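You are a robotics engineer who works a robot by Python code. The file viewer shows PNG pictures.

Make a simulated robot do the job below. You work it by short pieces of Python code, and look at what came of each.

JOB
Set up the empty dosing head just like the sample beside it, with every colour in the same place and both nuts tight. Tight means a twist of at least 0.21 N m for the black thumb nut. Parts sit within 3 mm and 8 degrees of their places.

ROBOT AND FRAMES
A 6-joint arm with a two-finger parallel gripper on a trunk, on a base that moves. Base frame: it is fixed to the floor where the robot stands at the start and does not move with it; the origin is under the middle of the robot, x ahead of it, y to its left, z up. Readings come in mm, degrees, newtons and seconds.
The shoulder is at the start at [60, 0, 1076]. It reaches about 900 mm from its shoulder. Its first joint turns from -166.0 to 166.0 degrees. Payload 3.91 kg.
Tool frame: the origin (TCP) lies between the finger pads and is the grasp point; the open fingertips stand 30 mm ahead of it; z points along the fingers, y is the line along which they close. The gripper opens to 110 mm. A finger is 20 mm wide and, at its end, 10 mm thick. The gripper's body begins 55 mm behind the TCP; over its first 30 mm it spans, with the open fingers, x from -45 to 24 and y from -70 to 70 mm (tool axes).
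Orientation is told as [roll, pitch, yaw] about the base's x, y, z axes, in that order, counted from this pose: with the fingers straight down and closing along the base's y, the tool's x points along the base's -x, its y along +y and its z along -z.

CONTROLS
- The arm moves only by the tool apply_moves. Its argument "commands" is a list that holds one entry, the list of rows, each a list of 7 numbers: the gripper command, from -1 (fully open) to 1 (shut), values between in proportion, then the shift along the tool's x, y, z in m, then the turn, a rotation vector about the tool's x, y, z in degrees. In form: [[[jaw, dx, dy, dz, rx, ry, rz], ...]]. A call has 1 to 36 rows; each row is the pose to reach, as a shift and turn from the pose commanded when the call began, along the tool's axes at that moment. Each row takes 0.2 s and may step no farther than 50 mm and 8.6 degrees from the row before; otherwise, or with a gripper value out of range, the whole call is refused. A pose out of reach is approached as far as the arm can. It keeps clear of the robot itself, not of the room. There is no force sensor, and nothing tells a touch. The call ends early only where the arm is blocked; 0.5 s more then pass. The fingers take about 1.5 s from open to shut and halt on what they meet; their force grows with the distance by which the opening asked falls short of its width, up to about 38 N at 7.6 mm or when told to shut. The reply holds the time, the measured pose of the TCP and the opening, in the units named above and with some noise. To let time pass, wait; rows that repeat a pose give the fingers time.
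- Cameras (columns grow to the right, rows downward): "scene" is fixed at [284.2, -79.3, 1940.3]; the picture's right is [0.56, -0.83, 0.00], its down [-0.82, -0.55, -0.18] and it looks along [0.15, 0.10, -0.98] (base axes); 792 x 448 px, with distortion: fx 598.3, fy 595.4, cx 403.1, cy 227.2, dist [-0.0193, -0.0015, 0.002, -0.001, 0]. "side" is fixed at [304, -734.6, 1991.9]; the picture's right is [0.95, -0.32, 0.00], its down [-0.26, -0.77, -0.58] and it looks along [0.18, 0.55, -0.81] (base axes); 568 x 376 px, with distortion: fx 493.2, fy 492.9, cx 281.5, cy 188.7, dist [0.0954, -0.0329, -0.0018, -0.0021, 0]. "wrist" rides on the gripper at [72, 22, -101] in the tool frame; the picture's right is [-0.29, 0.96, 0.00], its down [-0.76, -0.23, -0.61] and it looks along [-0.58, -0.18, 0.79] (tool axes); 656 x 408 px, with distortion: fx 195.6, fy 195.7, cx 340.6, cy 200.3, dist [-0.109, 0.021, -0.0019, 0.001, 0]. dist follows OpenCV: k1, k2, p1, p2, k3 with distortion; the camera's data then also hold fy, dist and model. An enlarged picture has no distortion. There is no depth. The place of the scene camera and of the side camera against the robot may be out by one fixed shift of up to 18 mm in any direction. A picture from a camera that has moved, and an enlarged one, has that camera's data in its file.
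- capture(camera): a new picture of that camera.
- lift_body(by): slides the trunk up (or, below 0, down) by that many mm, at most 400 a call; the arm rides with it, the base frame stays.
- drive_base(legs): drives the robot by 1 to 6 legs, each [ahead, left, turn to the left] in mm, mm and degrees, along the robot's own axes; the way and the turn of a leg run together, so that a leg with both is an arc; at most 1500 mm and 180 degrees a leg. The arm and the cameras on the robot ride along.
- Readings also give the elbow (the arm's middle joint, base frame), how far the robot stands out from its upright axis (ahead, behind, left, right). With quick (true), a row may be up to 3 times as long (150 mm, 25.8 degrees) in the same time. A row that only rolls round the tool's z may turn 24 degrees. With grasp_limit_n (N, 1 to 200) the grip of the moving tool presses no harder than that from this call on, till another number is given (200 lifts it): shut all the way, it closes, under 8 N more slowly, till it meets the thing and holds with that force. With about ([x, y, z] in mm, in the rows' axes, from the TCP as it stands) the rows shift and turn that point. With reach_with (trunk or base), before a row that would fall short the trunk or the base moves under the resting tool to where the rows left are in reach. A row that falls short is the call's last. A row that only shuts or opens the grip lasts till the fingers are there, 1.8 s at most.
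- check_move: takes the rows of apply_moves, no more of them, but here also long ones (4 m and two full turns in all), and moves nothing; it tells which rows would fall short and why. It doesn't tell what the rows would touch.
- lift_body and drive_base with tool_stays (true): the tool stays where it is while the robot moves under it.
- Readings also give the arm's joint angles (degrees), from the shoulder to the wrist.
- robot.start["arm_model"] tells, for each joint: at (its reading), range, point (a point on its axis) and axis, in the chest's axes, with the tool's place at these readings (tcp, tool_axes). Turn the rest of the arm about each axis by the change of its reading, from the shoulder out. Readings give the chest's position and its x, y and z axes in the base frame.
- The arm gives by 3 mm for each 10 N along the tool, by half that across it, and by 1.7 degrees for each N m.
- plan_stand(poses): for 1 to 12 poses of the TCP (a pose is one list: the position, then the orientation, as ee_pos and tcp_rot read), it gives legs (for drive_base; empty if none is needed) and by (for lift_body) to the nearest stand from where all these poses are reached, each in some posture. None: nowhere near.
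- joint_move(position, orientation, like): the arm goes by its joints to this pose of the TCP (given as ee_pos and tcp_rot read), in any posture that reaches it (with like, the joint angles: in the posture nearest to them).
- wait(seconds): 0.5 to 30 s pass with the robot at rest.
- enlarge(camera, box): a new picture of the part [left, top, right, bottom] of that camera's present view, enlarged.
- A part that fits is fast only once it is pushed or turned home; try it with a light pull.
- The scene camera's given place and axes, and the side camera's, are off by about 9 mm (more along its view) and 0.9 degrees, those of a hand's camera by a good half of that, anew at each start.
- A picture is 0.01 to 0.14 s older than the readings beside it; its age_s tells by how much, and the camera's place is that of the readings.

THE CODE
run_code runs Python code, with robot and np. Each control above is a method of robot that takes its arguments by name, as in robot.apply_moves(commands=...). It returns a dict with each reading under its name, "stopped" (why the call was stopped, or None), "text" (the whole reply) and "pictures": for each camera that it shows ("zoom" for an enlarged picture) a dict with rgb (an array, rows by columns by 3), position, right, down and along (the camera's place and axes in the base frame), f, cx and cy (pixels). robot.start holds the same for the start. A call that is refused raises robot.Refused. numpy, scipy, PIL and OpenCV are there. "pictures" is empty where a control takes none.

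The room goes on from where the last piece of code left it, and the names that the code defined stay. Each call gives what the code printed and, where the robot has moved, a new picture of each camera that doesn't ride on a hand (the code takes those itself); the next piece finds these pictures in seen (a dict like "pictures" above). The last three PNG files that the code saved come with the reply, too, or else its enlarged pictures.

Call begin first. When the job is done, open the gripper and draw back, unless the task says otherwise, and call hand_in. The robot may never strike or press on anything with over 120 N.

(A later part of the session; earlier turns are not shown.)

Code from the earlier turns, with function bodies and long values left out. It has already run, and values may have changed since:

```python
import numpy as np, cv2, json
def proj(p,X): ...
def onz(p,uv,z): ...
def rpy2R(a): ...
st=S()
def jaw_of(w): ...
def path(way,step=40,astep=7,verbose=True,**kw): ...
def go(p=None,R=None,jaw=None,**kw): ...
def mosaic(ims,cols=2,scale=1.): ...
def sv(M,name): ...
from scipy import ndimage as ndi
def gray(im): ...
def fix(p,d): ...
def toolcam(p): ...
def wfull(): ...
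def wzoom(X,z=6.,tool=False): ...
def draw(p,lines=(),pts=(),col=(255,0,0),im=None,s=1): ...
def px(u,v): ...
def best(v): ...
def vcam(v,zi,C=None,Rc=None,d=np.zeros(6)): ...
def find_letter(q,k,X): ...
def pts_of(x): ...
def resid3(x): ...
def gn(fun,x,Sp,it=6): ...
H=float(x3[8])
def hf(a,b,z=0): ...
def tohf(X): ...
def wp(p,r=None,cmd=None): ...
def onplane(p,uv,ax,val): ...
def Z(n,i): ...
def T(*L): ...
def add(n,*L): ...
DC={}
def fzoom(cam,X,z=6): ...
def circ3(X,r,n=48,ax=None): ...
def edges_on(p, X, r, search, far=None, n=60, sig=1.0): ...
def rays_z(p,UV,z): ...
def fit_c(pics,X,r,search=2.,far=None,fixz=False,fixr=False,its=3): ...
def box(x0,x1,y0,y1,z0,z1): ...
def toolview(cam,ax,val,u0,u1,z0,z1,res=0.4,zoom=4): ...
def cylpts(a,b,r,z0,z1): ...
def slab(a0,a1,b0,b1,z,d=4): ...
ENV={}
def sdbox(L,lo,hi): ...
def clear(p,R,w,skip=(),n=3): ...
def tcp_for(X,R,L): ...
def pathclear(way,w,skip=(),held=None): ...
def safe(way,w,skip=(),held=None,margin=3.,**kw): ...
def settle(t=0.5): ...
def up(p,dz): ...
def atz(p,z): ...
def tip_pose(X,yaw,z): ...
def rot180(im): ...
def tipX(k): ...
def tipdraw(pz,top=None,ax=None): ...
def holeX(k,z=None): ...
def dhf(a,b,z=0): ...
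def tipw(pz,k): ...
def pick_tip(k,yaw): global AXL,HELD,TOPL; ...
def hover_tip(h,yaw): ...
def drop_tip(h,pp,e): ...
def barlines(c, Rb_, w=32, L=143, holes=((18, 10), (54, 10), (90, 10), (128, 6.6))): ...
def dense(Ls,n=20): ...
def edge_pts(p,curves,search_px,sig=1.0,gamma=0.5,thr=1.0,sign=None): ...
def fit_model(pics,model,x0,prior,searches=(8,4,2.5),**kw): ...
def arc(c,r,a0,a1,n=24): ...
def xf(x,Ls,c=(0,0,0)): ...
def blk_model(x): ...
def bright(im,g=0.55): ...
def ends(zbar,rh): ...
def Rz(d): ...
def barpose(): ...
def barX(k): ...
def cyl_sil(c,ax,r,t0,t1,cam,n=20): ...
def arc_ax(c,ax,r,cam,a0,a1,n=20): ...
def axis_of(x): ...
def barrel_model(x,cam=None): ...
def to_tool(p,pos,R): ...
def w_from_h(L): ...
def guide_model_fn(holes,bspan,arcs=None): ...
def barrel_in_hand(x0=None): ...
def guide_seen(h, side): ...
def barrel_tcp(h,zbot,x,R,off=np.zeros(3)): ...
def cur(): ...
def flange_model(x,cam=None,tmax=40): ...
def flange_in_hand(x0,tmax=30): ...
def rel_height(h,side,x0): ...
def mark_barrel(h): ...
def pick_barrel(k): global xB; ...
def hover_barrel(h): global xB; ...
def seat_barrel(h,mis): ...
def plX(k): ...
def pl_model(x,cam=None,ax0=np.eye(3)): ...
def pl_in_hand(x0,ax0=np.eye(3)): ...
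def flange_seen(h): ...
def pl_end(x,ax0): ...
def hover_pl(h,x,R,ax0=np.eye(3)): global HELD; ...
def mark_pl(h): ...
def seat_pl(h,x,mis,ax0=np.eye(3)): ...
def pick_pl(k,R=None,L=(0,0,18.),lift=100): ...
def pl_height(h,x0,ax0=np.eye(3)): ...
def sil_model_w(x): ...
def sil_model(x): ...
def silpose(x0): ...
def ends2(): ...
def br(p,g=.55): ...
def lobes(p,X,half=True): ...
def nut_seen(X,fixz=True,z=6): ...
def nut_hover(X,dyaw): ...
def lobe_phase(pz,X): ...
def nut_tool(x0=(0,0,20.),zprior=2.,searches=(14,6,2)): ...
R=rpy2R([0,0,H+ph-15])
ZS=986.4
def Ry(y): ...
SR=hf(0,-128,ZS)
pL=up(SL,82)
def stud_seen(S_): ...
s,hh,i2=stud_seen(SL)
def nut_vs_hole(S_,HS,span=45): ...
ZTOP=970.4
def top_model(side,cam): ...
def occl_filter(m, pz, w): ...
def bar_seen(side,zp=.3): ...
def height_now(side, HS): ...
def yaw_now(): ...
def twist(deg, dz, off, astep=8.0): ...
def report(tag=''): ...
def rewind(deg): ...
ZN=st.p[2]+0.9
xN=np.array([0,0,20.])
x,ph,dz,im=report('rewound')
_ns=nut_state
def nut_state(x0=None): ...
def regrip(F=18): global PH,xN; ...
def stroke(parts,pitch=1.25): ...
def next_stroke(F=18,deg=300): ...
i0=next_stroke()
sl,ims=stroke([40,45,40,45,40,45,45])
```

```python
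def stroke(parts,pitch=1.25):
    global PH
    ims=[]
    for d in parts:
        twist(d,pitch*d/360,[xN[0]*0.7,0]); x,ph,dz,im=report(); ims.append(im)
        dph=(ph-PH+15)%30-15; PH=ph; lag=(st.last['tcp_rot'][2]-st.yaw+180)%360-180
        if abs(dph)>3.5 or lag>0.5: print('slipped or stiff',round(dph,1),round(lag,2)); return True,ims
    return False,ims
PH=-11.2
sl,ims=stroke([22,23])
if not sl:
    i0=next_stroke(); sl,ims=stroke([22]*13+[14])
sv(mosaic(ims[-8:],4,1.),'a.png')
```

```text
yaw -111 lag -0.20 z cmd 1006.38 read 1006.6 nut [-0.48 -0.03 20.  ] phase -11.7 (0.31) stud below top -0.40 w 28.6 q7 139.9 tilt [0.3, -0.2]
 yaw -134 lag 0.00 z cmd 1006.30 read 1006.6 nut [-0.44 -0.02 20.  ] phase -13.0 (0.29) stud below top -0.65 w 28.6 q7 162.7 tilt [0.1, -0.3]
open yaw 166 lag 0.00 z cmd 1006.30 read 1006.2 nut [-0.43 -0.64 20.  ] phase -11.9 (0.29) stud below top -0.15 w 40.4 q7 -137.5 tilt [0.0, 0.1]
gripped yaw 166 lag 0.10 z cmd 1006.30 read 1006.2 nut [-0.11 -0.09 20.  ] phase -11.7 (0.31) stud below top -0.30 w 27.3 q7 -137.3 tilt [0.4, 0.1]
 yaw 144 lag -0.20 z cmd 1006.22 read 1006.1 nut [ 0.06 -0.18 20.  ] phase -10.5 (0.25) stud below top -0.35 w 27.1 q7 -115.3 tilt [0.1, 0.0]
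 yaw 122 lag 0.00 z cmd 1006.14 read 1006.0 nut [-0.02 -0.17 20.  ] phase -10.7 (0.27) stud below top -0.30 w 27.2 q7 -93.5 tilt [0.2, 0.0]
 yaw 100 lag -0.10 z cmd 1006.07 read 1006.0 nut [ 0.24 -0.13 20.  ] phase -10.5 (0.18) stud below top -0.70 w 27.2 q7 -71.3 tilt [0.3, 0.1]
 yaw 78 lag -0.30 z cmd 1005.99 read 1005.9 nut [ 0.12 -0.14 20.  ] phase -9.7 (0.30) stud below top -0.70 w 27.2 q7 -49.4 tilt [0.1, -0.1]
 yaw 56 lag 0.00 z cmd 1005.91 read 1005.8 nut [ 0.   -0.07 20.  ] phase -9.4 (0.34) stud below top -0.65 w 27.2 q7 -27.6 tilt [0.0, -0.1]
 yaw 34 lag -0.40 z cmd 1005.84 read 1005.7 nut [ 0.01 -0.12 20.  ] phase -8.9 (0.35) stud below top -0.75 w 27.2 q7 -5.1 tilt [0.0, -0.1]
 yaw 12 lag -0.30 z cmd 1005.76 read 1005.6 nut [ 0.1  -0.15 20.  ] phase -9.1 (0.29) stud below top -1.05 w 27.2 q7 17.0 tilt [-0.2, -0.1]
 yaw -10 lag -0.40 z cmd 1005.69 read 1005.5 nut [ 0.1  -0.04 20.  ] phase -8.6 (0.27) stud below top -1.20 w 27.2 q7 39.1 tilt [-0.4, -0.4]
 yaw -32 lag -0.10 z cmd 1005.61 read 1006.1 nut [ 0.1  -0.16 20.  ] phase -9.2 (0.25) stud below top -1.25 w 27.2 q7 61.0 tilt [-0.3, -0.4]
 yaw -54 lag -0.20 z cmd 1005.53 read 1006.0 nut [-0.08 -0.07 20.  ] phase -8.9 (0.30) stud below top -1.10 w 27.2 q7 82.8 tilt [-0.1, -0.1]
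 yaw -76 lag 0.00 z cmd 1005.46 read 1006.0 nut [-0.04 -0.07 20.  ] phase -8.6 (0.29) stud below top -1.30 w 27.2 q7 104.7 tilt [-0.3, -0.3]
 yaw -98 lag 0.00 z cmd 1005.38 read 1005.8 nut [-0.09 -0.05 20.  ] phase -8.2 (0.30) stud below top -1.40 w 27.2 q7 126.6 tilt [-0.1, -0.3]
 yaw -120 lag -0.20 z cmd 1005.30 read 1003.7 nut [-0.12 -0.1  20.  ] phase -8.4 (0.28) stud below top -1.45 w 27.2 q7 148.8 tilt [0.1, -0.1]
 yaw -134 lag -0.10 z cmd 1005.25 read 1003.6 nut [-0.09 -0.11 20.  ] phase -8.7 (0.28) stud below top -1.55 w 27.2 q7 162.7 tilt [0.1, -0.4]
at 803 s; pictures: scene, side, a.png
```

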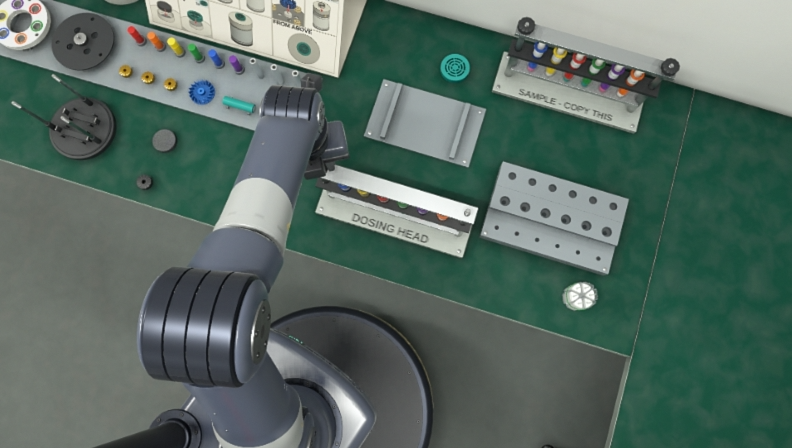

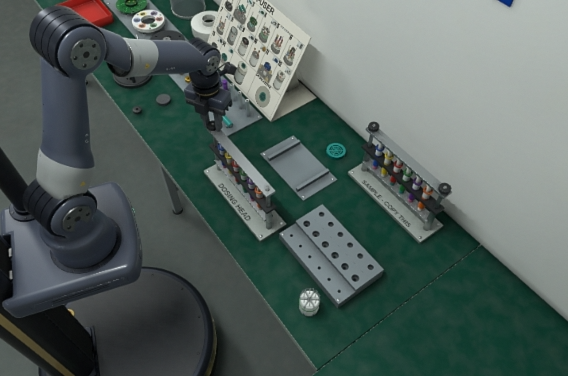

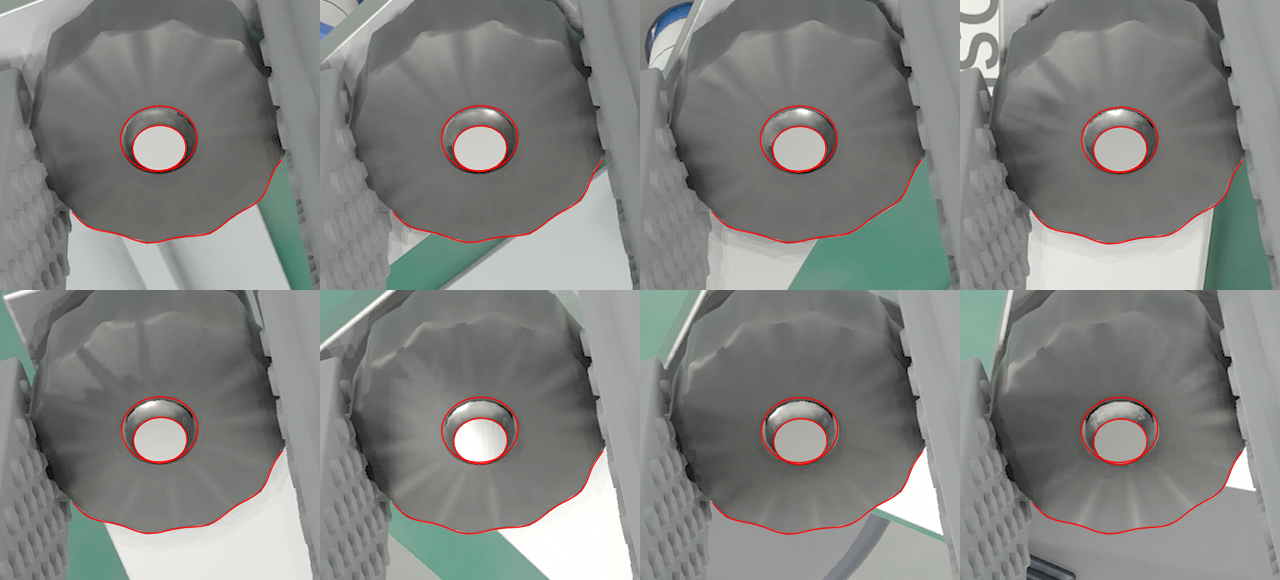

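```python
i0=next_stroke(18,315); sl,ims=stroke([12]*26)
sv(mosaic(ims[-4:],4,1.),'a.png')
```

```text
open yaw 181 lag -0.10 z cmd 1005.25 read 1004.4 nut [ 0.14  0.8  20.  ] phase 6.6 (0.30) stud below top -1.35 w 40.3 q7 -152.2 tilt [0.2, -0.2]
gripped yaw 181 lag -0.20 z cmd 1005.25 read 1004.2 nut [ 0.09 -0.13 20.  ] phase 6.4 (0.29) stud below top -1.30 w 26.8 q7 -152.3 tilt [0.1, 0.2]
 yaw 169 lag 0.10 z cmd 1005.21 read 1004.1 nut [ 0.11 -0.12 20.  ] phase 6.6 (0.29) stud below top -1.40 w 26.8 q7 -140.6 tilt [-0.1, 0.2]
 yaw 157 lag 0.30 z cmd 1005.17 read 1004.1 nut [ 0.13 -0.14 20.  ] phase 6.4 (0.28) stud below top -1.45 w 26.8 q7 -128.8 tilt [0.0, 0.1]
 yaw 145 lag 0.00 z cmd 1005.13 read 1005.2 nut [ 0.12 -0.15 20.  ] phase 5.8 (0.26) stud below top -1.45 w 26.8 q7 -116.6 tilt [0.1, 0.1]
 yaw 133 lag 0.10 z cmd 1005.09 read 1005.2 nut [ 0.1  -0.14 20.  ] phase 5.1 (0.23) stud below top -1.50 w 26.8 q7 -104.5 tilt [0.0, 0.0]
 yaw 121 lag 0.10 z cmd 1005.05 read 1005.1 nut [ 0.07 -0.08 20.  ] phase 6.4 (0.25) stud below top -1.50 w 26.8 q7 -92.5 tilt [0.0, 0.1]
 yaw 109 lag -0.30 z cmd 1005.00 read 1005.1 nut [ 0.12 -0.01 20.  ] phase 6.9 (0.22) stud below top -1.65 w 26.8 q7 -80.3 tilt [0.0, 0.0]
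 yaw 97 lag 0.10 z cmd 1004.96 read 1003.8 nut [ 0.17 -0.07 20.  ] phase 5.8 (0.25) stud below top -1.75 w 26.8 q7 -68.6 tilt [-0.1, 0.0]
 yaw 85 lag -0.10 z cmd 1004.92 read 1003.7 nut [ 0.12 -0.11 20.  ] phase 6.6 (0.28) stud below top -1.75 w 26.8 q7 -56.5 tilt [-0.1, 0.1]
 yaw 73 lag 0.10 z cmd 1004.88 read 1003.7 nut [ 0.11 -0.12 20.  ] phase 7.0 (0.31) stud below top -1.75 w 26.8 q7 -44.4 tilt [-0.3, -0.2]
 yaw 61 lag 0.00 z cmd 1004.84 read 1003.6 nut [ 0.02 -0.16 20.  ] phase 6.5 (0.33) stud below top -1.65 w 26.8 q7 -32.3 tilt [-0.2, -0.1]
 yaw 49 lag 0.10 z cmd 1004.80 read 1003.6 nut [-0.   -0.12 20.  ] phase 6.7 (0.34) stud below top -1.70 w 26.8 q7 -20.3 tilt [-0.3, -0.1]
 yaw 37 lag 0.10 z cmd 1004.76 read 1004.1 nut [ 0.04 -0.13 20.  ] phase 6.9 (0.36) stud below top -1.85 w 26.8 q7 -8.4 tilt [-0.2, -0.3]
 yaw 25 lag 0.10 z cmd 1004.71 read 1004.0 nut [ 0.13 -0.09 20.  ] phase 7.6 (0.30) stud below top -2.00 w 26.8 q7 3.5 tilt [-0.1, -0.2]
 yaw 13 lag -0.10 z cmd 1004.67 read 1004.0 nut [ 0.18 -0.11 20.  ] phase 6.1 (0.27) stud below top -2.10 w 26.8 q7 15.8 tilt [-0.2, -0.2]
 yaw 1 lag 0.20 z cmd 1004.63 read 1004.0 nut [ 0.15 -0.1  20.  ] phase 6.8 (0.29) stud below top -2.10 w 26.8 q7 27.5 tilt [-0.2, -0.2]
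 yaw -11 lag 0.10 z cmd 1004.59 read 1004.8 nut [ 0.17 -0.07 20.  ] phase 6.1 (0.26) stud below top -2.15 w 26.8 q7 39.5 tilt [-0.1, -0.1]
 yaw -23 lag 0.00 z cmd 1004.55 read 1004.8 nut [ 0.24 -0.11 20.  ] phase 5.8 (0.23) stud below top -2.30 w 26.8 q7 51.9 tilt [-0.4, -0.1]
 yaw -35 lag 0.00 z cmd 1004.51 read 1004.8 nut [ 0.18 -0.13 20.  ] phase 6.2 (0.28) stud below top -2.20 w 26.8 q7 63.5 tilt [-0.1, 0.0]
 yaw -47 lag 0.30 z cmd 1004.46 read 1004.8 nut [ 0.09 -0.01 20.  ] phase 6.5 (0.28) stud below top -2.20 w 26.8 q7 75.5 tilt [-0.3, -0.4]
 yaw -59 lag -0.20 z cmd 1004.42 read 1004.7 nut [ 0.09 -0.08 20.  ] phase 6.2 (0.28) stud below top -2.30 w 26.8 q7 87.7 tilt [-0.2, -0.3]
 yaw -71 lag 0.40 z cmd 1004.38 read 1004.5 nut [-0.01 -0.06 20.  ] phase 5.9 (0.28) stud below top -2.25 w 26.9 q7 99.4 tilt [-0.1, -0.4]
 yaw -83 lag 0.50 z cmd 1004.34 read 1004.4 nut [-0.01 -0.05 20.  ] phase 5.6 (0.27) stud below top -2.30 w 26.9 q7 111.3 tilt [-0.1, -0.3]
 yaw -95 lag 0.50 z cmd 1004.30 read 1004.4 nut [-0.02 -0.04 20.  ] phase 5.3 (0.27) stud below top -2.35 w 26.9 q7 123.2 tilt [0.0, -0.3]
 yaw -107 lag 0.50 z cmd 1004.26 read 1004.4 nut [-0.07 -0.11 20.  ] phase 5.3 (0.27) stud below top -2.35 w 26.9 q7 135.1 tilt [-0.1, -0.2]
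 yaw -119 lag 0.30 z cmd 1004.21 read 1004.5 nut [-0.28 -0.09 20.  ] phase 2.3 (0.29) stud below top -2.40 w 27.5 q7 147.2 tilt [0.1, -0.2]
 yaw -131 lag 0.40 z cmd 1004.17 read 1004.4 nut [-0.26 -0.06 20.  ] phase -9.3 (0.29) stud below top -2.50 w 29.0 q7 159.3 tilt [0.2, -0.1]
slipped or stiff -11.7 0.4
at 842 s; pictures: scene, side, a.png
```

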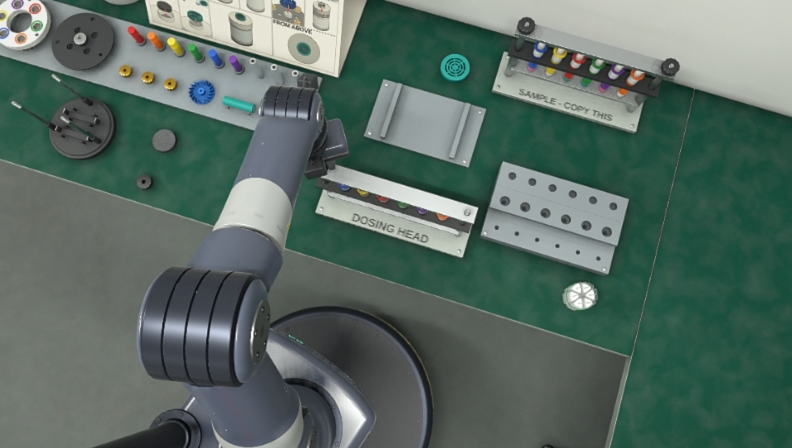

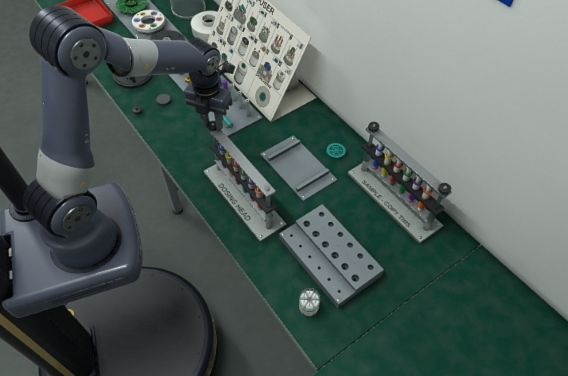

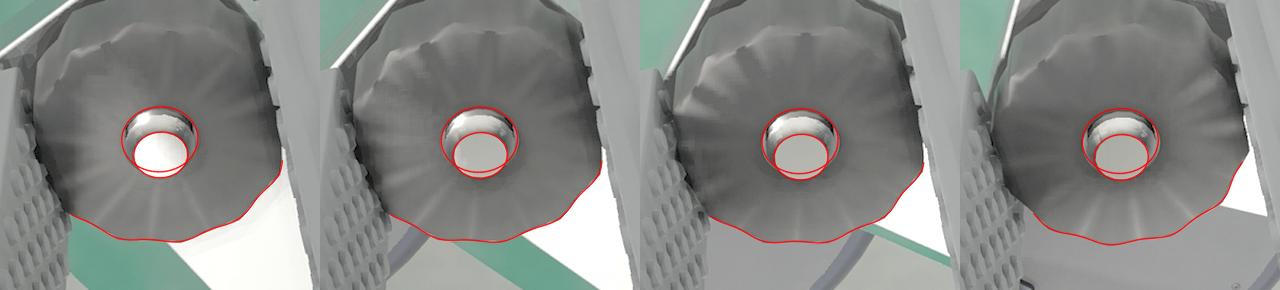

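```python
i0=next_stroke(28,90+15.7); ph0=PH; tot=0
for i in range(14):
    twist(4,0.01,[xN[0]*0.7,0]); r0=st.last; l0=(r0['tcp_rot'][2]-st.yaw+180)%360-180
    x,ph,dz,im=report('lag at once %.2f'%l0); tot+=4; slip=(ph0-ph+15)%30-15; lag=(st.last['tcp_rot'][2]-st.yaw+180)%360-180
    print('   nut turned %.1f'%(tot-slip-lag))
    if slip>4 or lag>=0.85: break
sv(im,'a.png')
```

```text
open yaw -25 lag 0.00 z cmd 1004.17 read 1004.9 nut [-0.04  0.15 20.  ] phase 6.0 (0.23) stud below top -2.65 w 39.7 q7 53.8 tilt [0.0, 0.0]
gripped yaw -25 lag 0.10 z cmd 1004.17 read 1005.9 nut [-0.14  0.05 20.  ] phase 6.6 (0.27) stud below top -2.60 w 27.0 q7 53.7 tilt [-0.1, -0.1]
lag at once 1.10 yaw -29 lag 0.70 z cmd 1004.16 read 1005.9 nut [-0.08  0.02 20.  ] phase 6.0 (0.28) stud below top -2.60 w 27.1 q7 57.0 tilt [0.0, 0.1]
   nut turned 2.7
lag at once 0.60 yaw -33 lag 0.30 z cmd 1004.15 read 1005.9 nut [-0.05  0.03 20.  ] phase 5.8 (0.29) stud below top -2.55 w 27.1 q7 61.3 tilt [0.0, 0.1]
   nut turned 6.9
lag at once 1.10 yaw -37 lag 0.70 z cmd 1004.14 read 1005.8 nut [-0.07  0.05 20.  ] phase 5.2 (0.28) stud below top -2.55 w 27.1 q7 64.8 tilt [0.1, 0.1]
   nut turned 9.9
lag at once 0.80 yaw -41 lag 0.50 z cmd 1004.13 read 1005.8 nut [-0.11  0.05 20.  ] phase 6.1 (0.29) stud below top -2.45 w 27.1 q7 69.1 tilt [0.2, 0.1]
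   nut turned 15.0
lag at once 1.10 yaw -45 lag 0.70 z cmd 1004.12 read 1005.8 nut [-0.13  0.13 20.  ] phase 5.5 (0.29) stud below top -2.45 w 27.1 q7 72.8 tilt [0.2, 0.1]
   nut turned 18.2
lag at once 0.90 yaw -49 lag 0.50 z cmd 1004.11 read 1005.8 nut [-0.08  0.13 20.  ] phase 4.9 (0.27) stud below top -2.45 w 27.1 q7 77.0 tilt [0.3, 0.1]
   nut turned 21.8
lag at once 0.90 yaw -53 lag 0.70 z cmd 1004.10 read 1004.7 nut [ 0.28  0.14 20.  ] phase 2.6 (0.28) stud below top -2.50 w 27.6 q7 81.1 tilt [-0.1, 0.1]
   nut turned 23.3
at 853 s; pictures: scene, side, a.png
```

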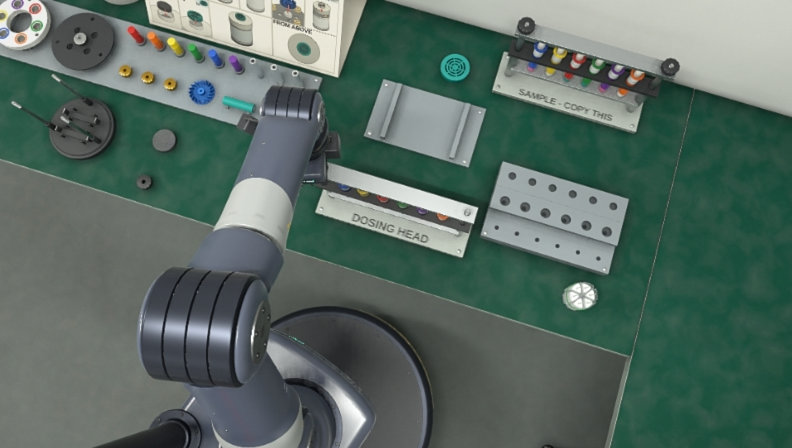

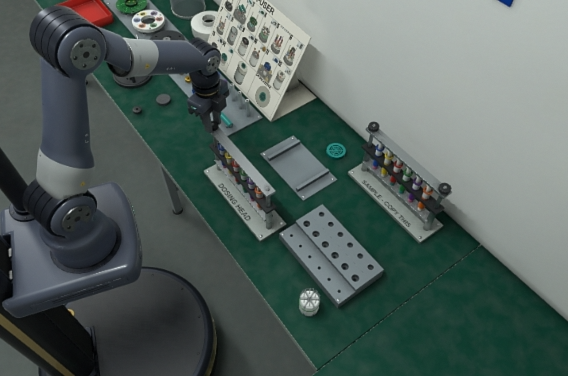

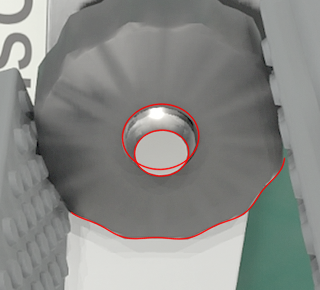

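```python
go(jaw=jaw_of(42),verbose=False); x,ph,dz,im=report('open'); L_END=(st.p.copy(),st.yaw,ph,dz)
go(up(st.p,20),step=5,verbose=False); go(atz(st.p,1075),Ry(0))
pz=robot.enlarge(camera='scene',box=[60,90,280,215])['pictures']['zoom']
path([(hf(-70,350,1075),Ry(H+20))]); settle()
f1=wfull(); NB=hf(-88,492,793.3); z1=wzoom(NB,4)
sv(mosaic([f1,draw(z1,[circ3(NB,15)],col=(0,255,255)),fzoom('side',hf(-60,480,800),4)]),'a.png')
```

```text
open yaw -53 lag 0.00 z cmd 1004.10 read 1004.8 nut [-0.7   0.07 20.  ] phase 2.1 (0.29) stud below top -2.40 w 41.5 q7 81.7 tilt [-0.1, 0.0]
t 857.3 pos [437.7, 204.6, 1076.0] rot [-0.1, -0.1, -0.1] err [-0.77 -1.58  1.  ] [-0.1 -0.1 -0.1] w 41.5 q [-28.6, 24.1, 0.0, 85.0, -0.2, 70.8, 28.7]
t 859.0 pos [307.5, 398.2, 1075.2] rot [0.2, 0.2, 36.7] err [-0.55 -0.48  0.2 ] [0.04 0.28 0.03] w 41.5 q [-58.1, 29.7, 0.0, 77.0, 0.2, 73.4, 21.3]
at 859 s; pictures: scene, side, a.png
```

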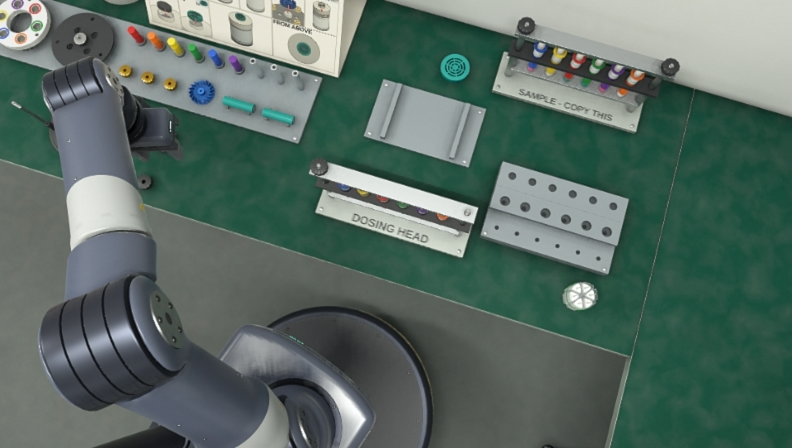

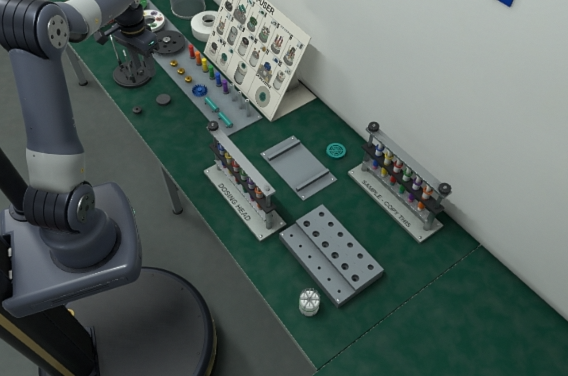

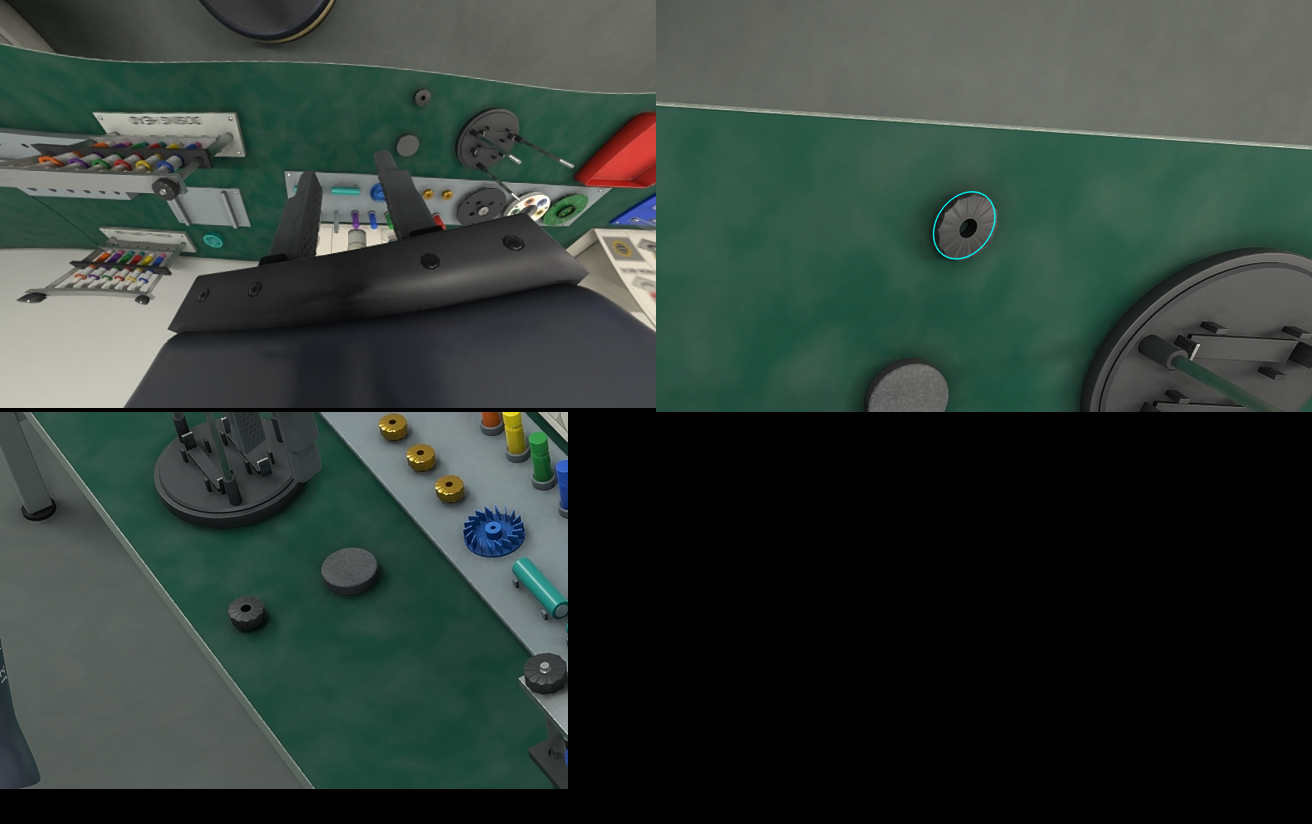

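```python
rod=tohf(onz(z1,(498,349),800)); print('rod',rod)
sc=fix(robot.start['pictures']['scene'],DC['scene'])
for uv in[(92,140),(90,103),(52,123)]:
    q=tohf(onz(sc,uv,800)); print(q); ENV['rod%d'%uv[0]]=cylpts(q[0],q[1],12,790,990)
q=tohf(onz(sc,(82,128),795)); ENV['disc']=cylpts(q[0],q[1],68,780,815)
q=tohf(onz(sc,(164,140),790)); ENV['foam']=cylpts(q[0],q[1],24,780,792)
o,pz=nut_seen(NB); print(tohf(o[0]),o[1:]); NB=o[0]; assert o[2]<0.08
R=rpy2R([0,0,H])
safe([(atz(NB,1075),R),(atz(NB,900),R)],42,margin=20); settle()
o,pz=nut_seen(NB); print(tohf(o[0]),o[1:]); assert o[2]<0.06; NB=o[0]; ph,s=lobe_phase(pz,NB); print(ph,s)
print(clear(up(NB,20),rpy2R([0,0,H+ph-9]),42))
sv(draw(br(pz),[circ3(o[0],4.38),circ3(o[0],15)],col=(0,255,255)),'a.png')
```

```text
rod [-35.06 614.19 800.  ]
[-40.12 626.1  800.  ]
[ 31.87 661.74 800.  ]
[-30.78 719.23 800.  ]
[-87.62 492.99 793.3 ] (np.float64(4.37999990317728), 0.2949646377364292, 57)
Traceback (most recent call last):
  File "code94", line 8, in <module>
    o,pz=nut_seen(NB); print(tohf(o[0]),o[1:]); NB=o[0]; assert o[2]<0.08
                                                                ^^^^^^^^^
AssertionError
at 859 s; pictures: 1530_zoom.png
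```

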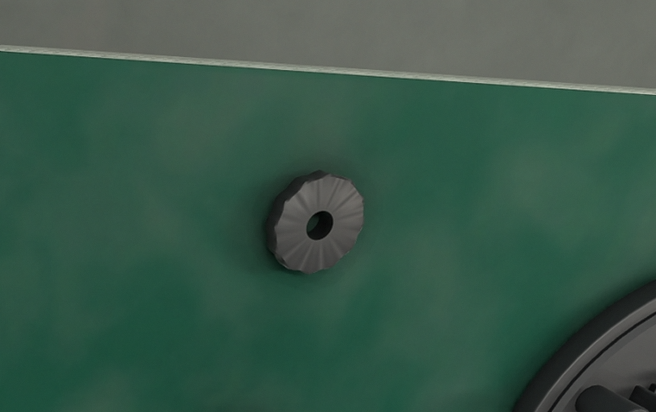

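```python
NB=onz(pz,(320,225),793.3); o,pz=nut_seen(NB); print(tohf(o[0]),o[1:]); NB=o[0]; assert o[2]<0.1
R=rpy2R([0,0,H])
safe([(atz(NB,1075),R),(atz(NB,900),R)],42,margin=20); settle()
o,pz=nut_seen(NB); print(tohf(o[0]),o[1:]); ph,s=lobe_phase(pz,o[0]); print(ph,s)
print(clear(up(NB,20),rpy2R([0,0,H+ph-9]),42))
sv(draw(br(pz),[circ3(o[0],4.38),circ3(o[0],15)],col=(0,255,255)),'a.png')
```

```text
[-87.17 494.59 793.3 ] (np.float64(4.379997173779497), 0.050227134426534814, 60)
clearance (62.5, 'rod92', 'body')
t 861.7 pos [248.8, 532.1, 900.8] rot [-0.2, 0.1, 17.0] err [-1.32 -0.17  0.8 ] [-0.22  0.04  0.33] w 41.5 q [-70.4, 56.6, 0.0, 63.4, 0.0, 60.0, 53.4]
[-88.48 494.09 793.3 ] (np.float64(4.37999905799174), 0.013316355590343054, 60)
5.3149439934761 [14.56 -0.11  0.03  0.14  0.29]
[(57.8, 'foam', 'fing'), (65.3, 'rod92', 'body'), (69.1, 'disc', 'body')]
at 862 s; pictures: scene, side, a.png
```

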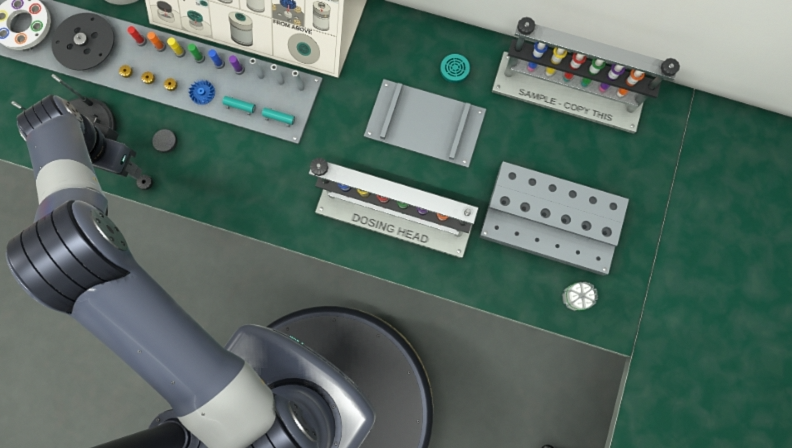

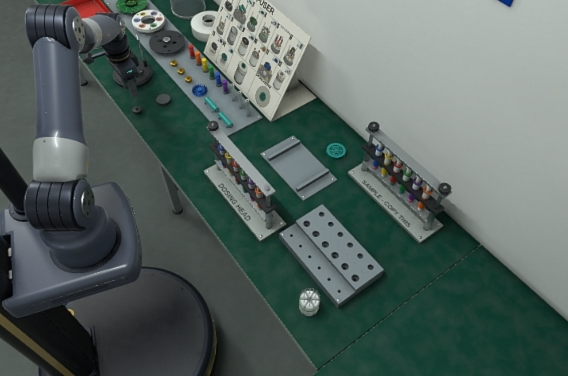

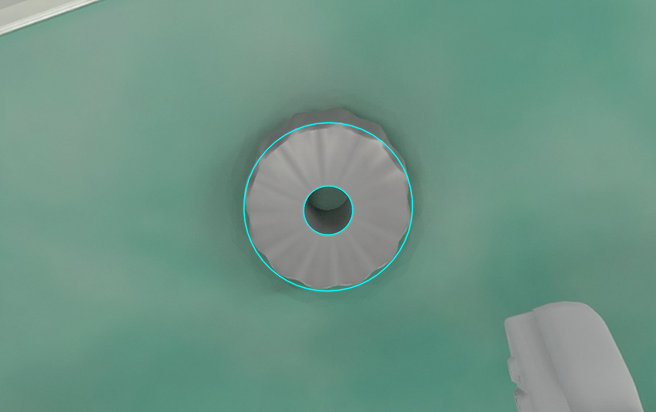

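```python
NB=o[0]; R=rpy2R([0,0,H+ph-9]); p=up(NB,20)
go(up(p,20),R,step=15); settle(); o,pz=nut_seen(NB); print(tohf(o[0])-tohf(NB),o[1:]); assert o[2]<0.06 and np.linalg.norm(o[0]-NB)<1.6
p=up(0.4*NB+0.6*o[0],20)
go(p,step=4); settle(); x,sd,e,n,i1=nut_tool(); print('nut in tool',x,sd,e,n); assert e<0.15 and n>50 and abs(x[0])<1.5 and abs(x[1])<1.5
if abs(x[0])>0.5: go(st.p+st.R@[x[0]*0.8,x[1]*0.8,0])
go(jaw=1,grasp_limit_n=18); r=settle(); print('width',r['gripper_width'])
go(up(st.p,25),step=5); settle(); xN,sd,e,n,i2=nut_tool(); print('nut in tool',xN,e,n); assert e<0.15 and n>50
pR=up(SR,82)
ENV['nutL']=cylpts(0,128,15,970,987)
safe([(atz(st.p,1075),st.R),(atz(pL,1085),Ry(60)),(atz(pR,1085),Ry(120)),(pR,Ry(153))],28,margin=20); settle(); st.yaw=153.
s,hh,i3=stud_seen(SR); xN,sd,e,n,i2=nut_tool(); print('nut in tool',xN,e,n)
tp,tR=cur(); mis=(tohf(tp+tR@xN)-tohf(s))[:2]; print('nut-stud',mis)
xb_,i4=bar_seen(-1); HS=xb_[:2]-(tohf(s)-tohf(SR))[:2]; print('bar-stud',HS)
sv(mosaic([i1,i2,i3,i4]),'a.png')
```

```text
t 863.8 pos [248.6, 530.1, 834.0] rot [0.2, 0.0, 12.9] err [-0.41 -1.31  0.7 ] [ 0.19  0.04 -0.09] w 41.5 q [-70.4, 63.1, 0.0, 64.0, 0.1, 52.7, 57.4]
[ 0.46  0.21 -0.  ] (np.float64(4.379999886370823), 0.0069764542655614825, 60)
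t 865.8 pos [250.2, 530.1, 814.6] rot [0.2, 0.0, 12.9] err [ 0.96 -1.51  1.3 ] [ 0.19  0.04 -0.09] w 41.5 q [-70.4, 65.4, 0.0, 63.6, 0.1, 50.9, 57.4]
nut in tool [-0.66  0.94 19.87] [0.37 0.08 0.59] 0.041689636558929793 60
t 867.0 pos [248.5, 532.2, 813.3] rot [0.2, 0.0, 12.9] err [-1.08 -0.26  0.  ] [ 0.19  0.04 -0.09] w 41.5 q [-70.4, 65.5, 0.0, 63.3, 0.1, 51.0, 57.4]
t 868.3 pos [248.8, 532.1, 813.8] rot [-0.2, 0.0, 12.9] err [-0.78 -0.36  0.5 ] [-0.19 -0.04 -0.09] w 27.2 q [-70.4, 65.6, 0.0, 63.0, 0.0, 51.5, 57.5]
width 27.1
t 870.1 pos [248.8, 531.2, 837.9] rot [-0.2, 0.0, 12.9] err [-0.78 -1.26 -0.4 ] [-0.19 -0.04 -0.09] w 27.1 q [-70.5, 62.9, 0.0, 63.5, 0.0, 53.7, 57.5]
nut in tool [-0.87 -0.03 19.51] 0.05312487497067735 60
clearance (52.9, 'postR', 'ftip')
t 877.6 pos [511.8, -39.3, 1068.8] rot [0.0, 0.0, 152.8] err [-0.44 -0.16  0.4 ] [ 0.   0.  -0.2] w 27.1 q [5.0, 28.0, 0.0, 80.7, 0.0, 71.2, -157.8]
stud [-0.08 -0.45 -0.  ] [ 0.05 60.  ] hole-stud [ 0.09 -0.13] [ 0.04 33.  ]
nut in tool [-0.79 -0.   19.27] 0.06379179290536449 60
nut-stud [-0.67  0.91]
bar seen [-1.26  1.41 -0.03] [0.08 0.09 0.3 ] 0.04 91
bar-stud [-1.18  1.86]
at 878 s; pictures: scene, side, a.png
```

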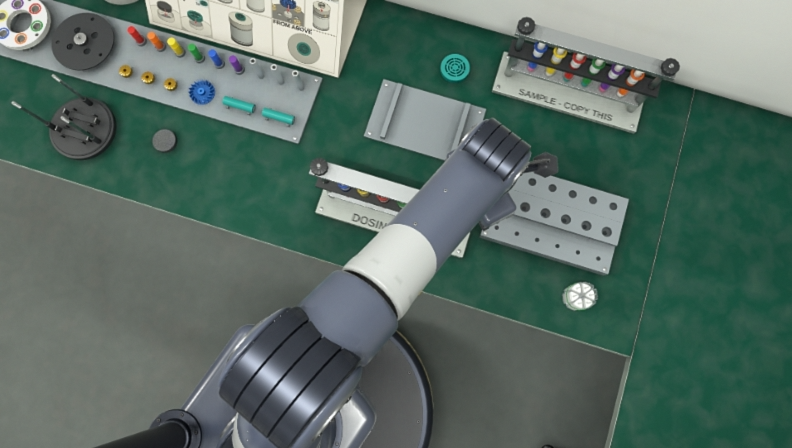

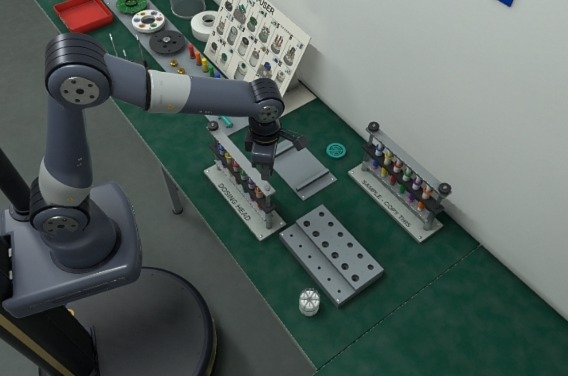

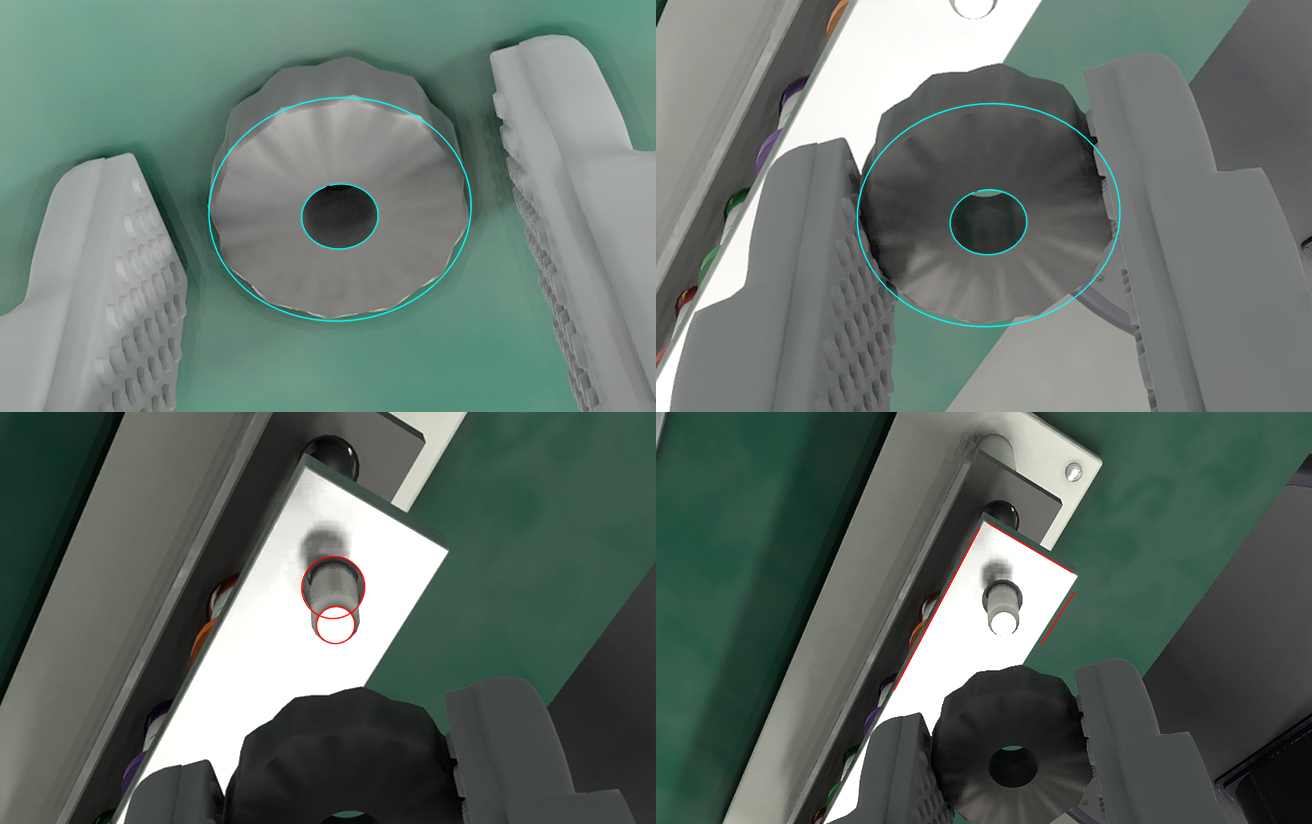

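```python
def top_model(side,cam):
    def m(x):
        Ls=[np.linspace([14*s,side*141,0],[14*s,side*60,0],60) for s in(1,-1)]+[np.linspace([-13,side*143,0],[13,side*143,0],40)]
        return [w_from_h(L+x[:3]+[0,0,ZTOP]) for L in Ls]
    return m
def bar_seen(side,zp=.3):
    pz=wzoom(hf(0,side*120,ZTOP),4); m=occl_filter(top_model(side,pz['position']),pz,st.last['gripper_width'])
    x,sd,e,n=fit_model([pz],m,[0,0,0],[2,2,zp],searches=(5,3,2),gamma=1.); print('bar seen',x,sd,round(e,2),n)
    return x,draw(pz,m(x),col=(255,0,0))
xb_,i4=bar_seen(-1); HS=xb_[:2]-(tohf(s)-tohf(SR))[:2]; print('bar-stud',HS)
xN=np.array([-0.9,0,19.6])
p=st.p-dhf(*mis); go(atz(p,ZS+6+33.6),step=8); settle()
xb_,i5=bar_seen(-1); tp,tR=cur(); mis2=tohf(tp+tR@xN)[:2]-(np.array([0,-128])+xb_[:2]-HS); print('nut-stud',mis2)
sv(mosaic([i4,i5]),'a.png')
```

```text
bar seen [-0.25 -0.38 -0.05] [0.08 0.09 0.3 ] 0.04 88
bar-stud [-0.17  0.06]
t 879.6 pos [512.9, -40.6, 1027.3] rot [0.1, 0.1, 152.7] err [-0.24 -0.78  1.3 ] [-0.13 -0.04 -0.3 ] w 27.1 q [5.1, 31.1, 0.0, 84.2, 0.1, 64.7, -157.9]
bar seen [ 0.48 -0.96 -0.01] [0.1  0.11 0.3 ] 0.15 48
nut-stud [-0.82  0.46]
at 880 s; pictures: scene, side, a.png
```

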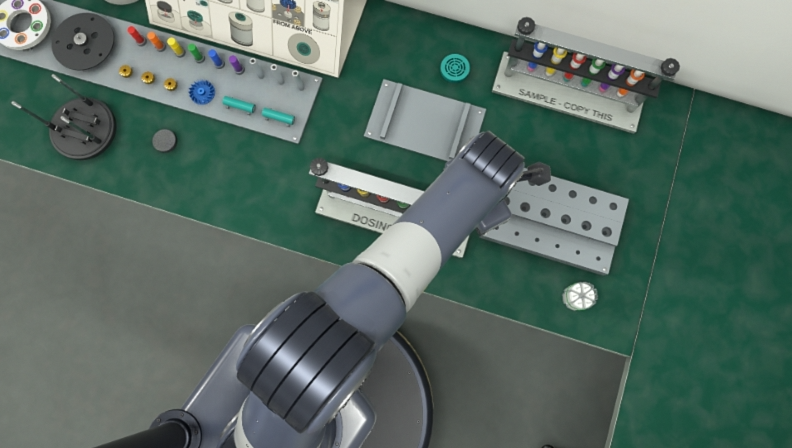

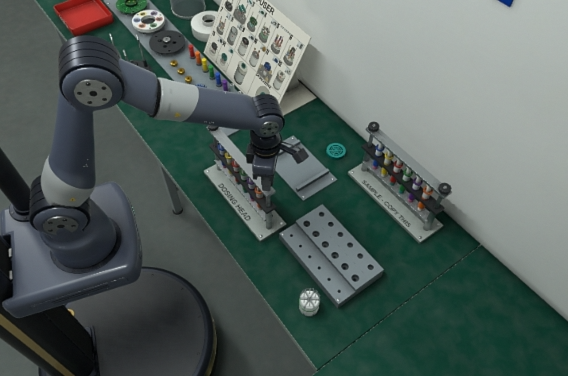

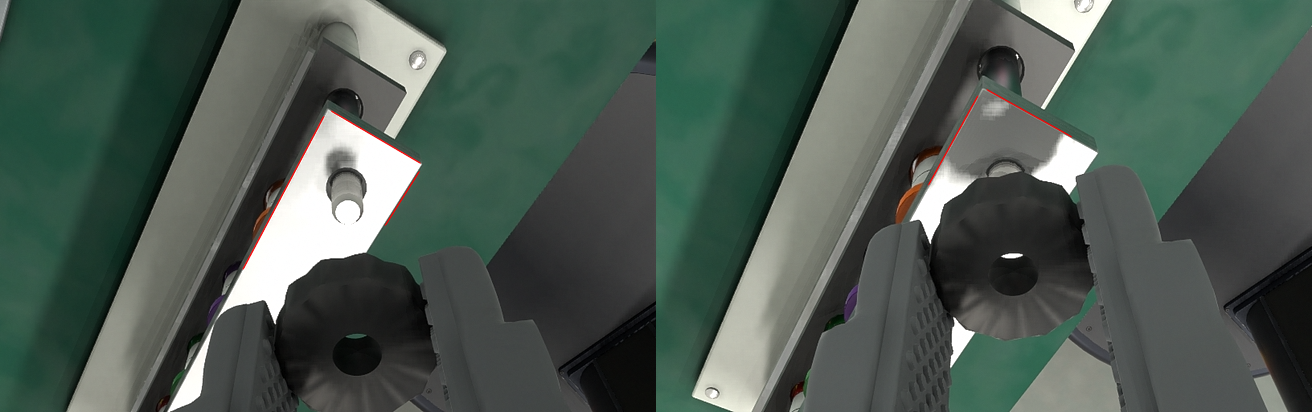

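```python
p=st.p-dhf(*(0.5*mis2)); ims=[]
for z in(1022,1019,1016,1013,1011,1009.5,1008,1007):
    go(atz(p,z),step=1.5,verbose=False); r=settle(); x,sd,e,n,i1=nut_tool(xN,zprior=.05,searches=(6,2)); print(z,'read',r['ee_pos'][2],'nut',x-xN,r['tcp_rot']); ims.append(i1[60:350,170:490])
    if r['ee_pos'][2]-z>3.2 or np.linalg.norm(x-xN)>1.2: break
sv(mosaic(ims,4),'a.png')
```

```text
1022 read 1022.7 nut [-0.08 -0.03 -0.  ] [0.1, 0.1, 152.7]
1019 read 1019.1 nut [-0.08 -0.03 -0.  ] [0.1, 0.1, 152.7]
1016 read 1016.7 nut [-0.09 -0.03 -0.  ] [0.1, 0.1, 152.7]
1013 read 1013.6 nut [-0.09 -0.03 -0.  ] [0.0, 0.0, 152.7]
1011 read 1011.5 nut [-0.07 -0.05 -0.  ] [0.0, -0.1, 152.7]
1009.5 read 1010.2 nut [-0.18 -0.07 -0.  ] [0.0, 0.0, 152.6]
1008 read 1009.4 nut [-0.13 -0.   -0.  ] [-0.1, 0.1, 152.6]
1007 read 1009.4 nut [-0.13 -0.01 -0.  ] [-0.1, 0.1, 152.6]
at 890 s; pictures: scene, side, a.png
```

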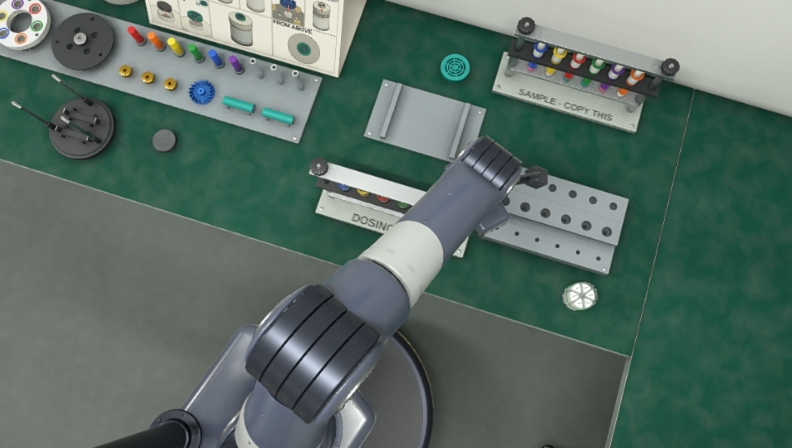

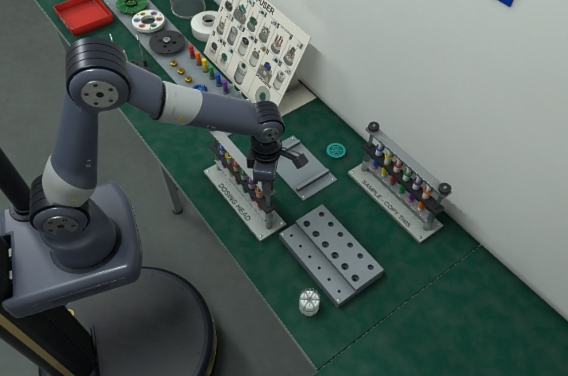

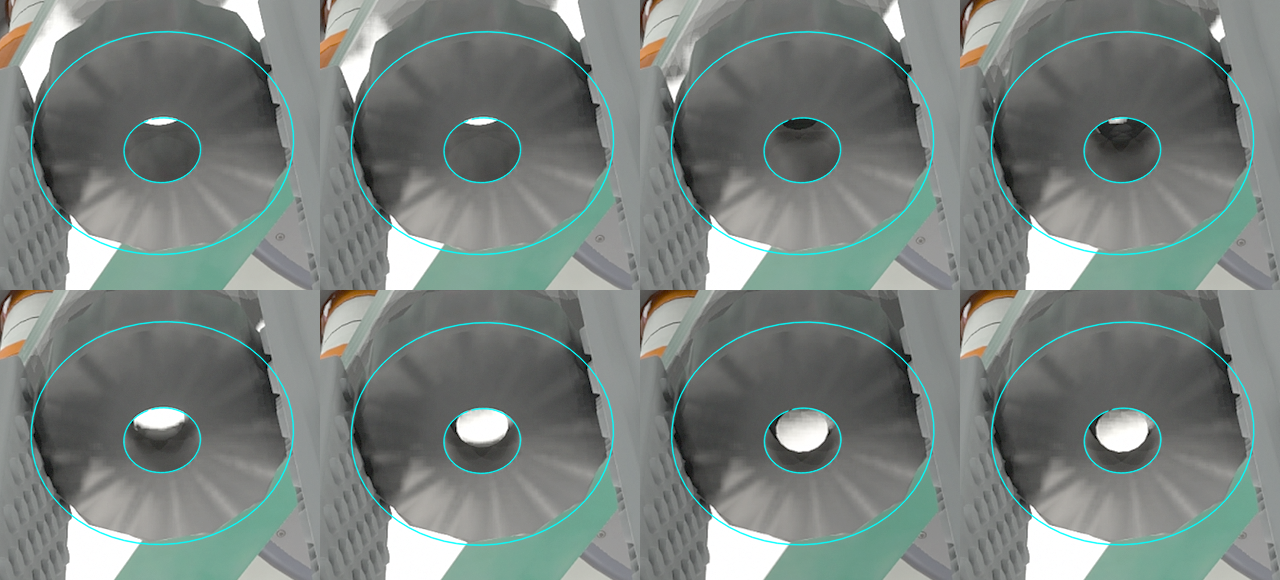

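```python
go(atz(st.p,1008.3),verbose=False); x,PH,dz,im=report('start'); xN=x.copy(); xN[0]=-1.2
sl,ims=stroke([80,78,79,78])
if not sl:
    go(jaw=jaw_of(40),verbose=False); go(up(st.p+st.R@[-0.9,0,0],0.9),verbose=False); rewind(315); regrip(18); sl,i2=stroke([80,78,79,78]); ims+=i2
if not sl:
    next_stroke(18,315); sl,i2=stroke([80,78,79,78]); ims+=i2
sv(mosaic(ims,4),'a.png')
```

```text
start yaw 153 lag -0.40 z cmd 1008.30 read 1009.4 nut [-1.67 -0.2  20.  ] phase -8.6 (0.27) stud below top 3.00 w 27.1 q7 -158.0 tilt [-0.1, 0.0]
 yaw 73 lag -0.10 z cmd 1008.02 read 1008.6 nut [-1.67 -0.19 20.  ] phase -8.3 (0.34) stud below top 2.75 w 27.1 q7 -78.3 tilt [-0.1, -0.2]
 yaw -5 lag -0.20 z cmd 1007.75 read 1007.9 nut [-1.6  -0.19 20.  ] phase -8.7 (0.27) stud below top 2.40 w 27.1 q7 0.1 tilt [0.0, -0.2]
 yaw -84 lag -0.10 z cmd 1007.48 read 1007.5 nut [-1.53 -0.2  20.  ] phase -9.3 (0.25) stud below top 2.00 w 27.1 q7 79.4 tilt [-0.2, -0.2]
 yaw -162 lag -0.30 z cmd 1007.21 read 1007.9 nut [-1.56 -0.18 20.  ] phase -9.0 (0.24) stud below top 1.75 w 27.1 q7 157.0 tilt [-0.1, -0.1]
open yaw 153 lag -0.10 z cmd 1008.11 read 1008.9 nut [ 0.02 -0.34 20.  ] phase 7.2 (0.29) stud below top 1.65 w 39.9 q7 -157.8 tilt [0.2, 0.1]
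gripped yaw 153 lag -0.10 z cmd 1008.11 read 1007.9 nut [-0.79 -0.05 20.  ] phase 6.8 (0.30) stud below top 1.65 w 27.3 q7 -157.8 tilt [0.2, 0.0]
 yaw 73 lag 0.10 z cmd 1007.83 read 1009.5 nut [-0.85 -0.17 20.  ] phase 5.9 (0.31) stud below top 1.60 w 27.3 q7 -78.2 tilt [0.2, 0.1]
 yaw -5 lag 0.00 z cmd 1007.56 read 1009.2 nut [-0.75 -0.03 20.  ] phase 6.6 (0.29) stud below top 1.15 w 27.3 q7 -0.3 tilt [0.2, 0.1]
 yaw -84 lag 0.10 z cmd 1007.28 read 1007.6 nut [-0.68 -0.03 20.  ] phase 7.1 (0.27) stud below top 0.75 w 27.3 q7 78.8 tilt [0.1, 0.1]
 yaw -162 lag -0.10 z cmd 1007.01 read 1006.8 nut [-0.68 -0.   20.  ] phase 6.6 (0.27) stud below top 0.45 w 27.3 q7 157.1 tilt [0.1, 0.0]
open yaw 153 lag -0.30 z cmd 1007.01 read 1007.3 nut [-0.59  0.34 20.  ] phase -8.9 (0.27) stud below top 0.55 w 40.2 q7 -157.7 tilt [0.2, 0.0]
gripped yaw 153 lag 0.20 z cmd 1007.01 read 1008.4 nut [ 0.24  0.04 20.  ] phase -8.8 (0.27) stud below top 0.40 w 27.2 q7 -158.1 tilt [0.2, -0.1]
 yaw 73 lag -0.20 z cmd 1006.73 read 1008.1 nut [ 0.15 -0.1  20.  ] phase -9.1 (0.34) stud below top 0.30 w 27.2 q7 -78.1 tilt [0.2, 0.1]
 yaw -5 lag 0.10 z cmd 1006.46 read 1007.9 nut [ 0.24  0.03 20.  ] phase -8.7 (0.28) stud below top -0.15 w 27.2 q7 -0.4 tilt [0.2, 0.0]
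 yaw -84 lag -0.10 z cmd 1006.19 read 1006.8 nut [ 0.33  0.02 20.  ] phase -8.8 (0.26) stud below top -0.55 w 27.2 q7 79.0 tilt [0.1, -0.1]
 yaw -162 lag 0.10 z cmd 1005.92 read 1006.5 nut [ 0.31  0.07 20.  ] phase -8.7 (0.27) stud below top -0.80 w 27.2 q7 157.1 tilt [0.1, 0.1]
at 938 s; pictures: scene, side, a.png
```

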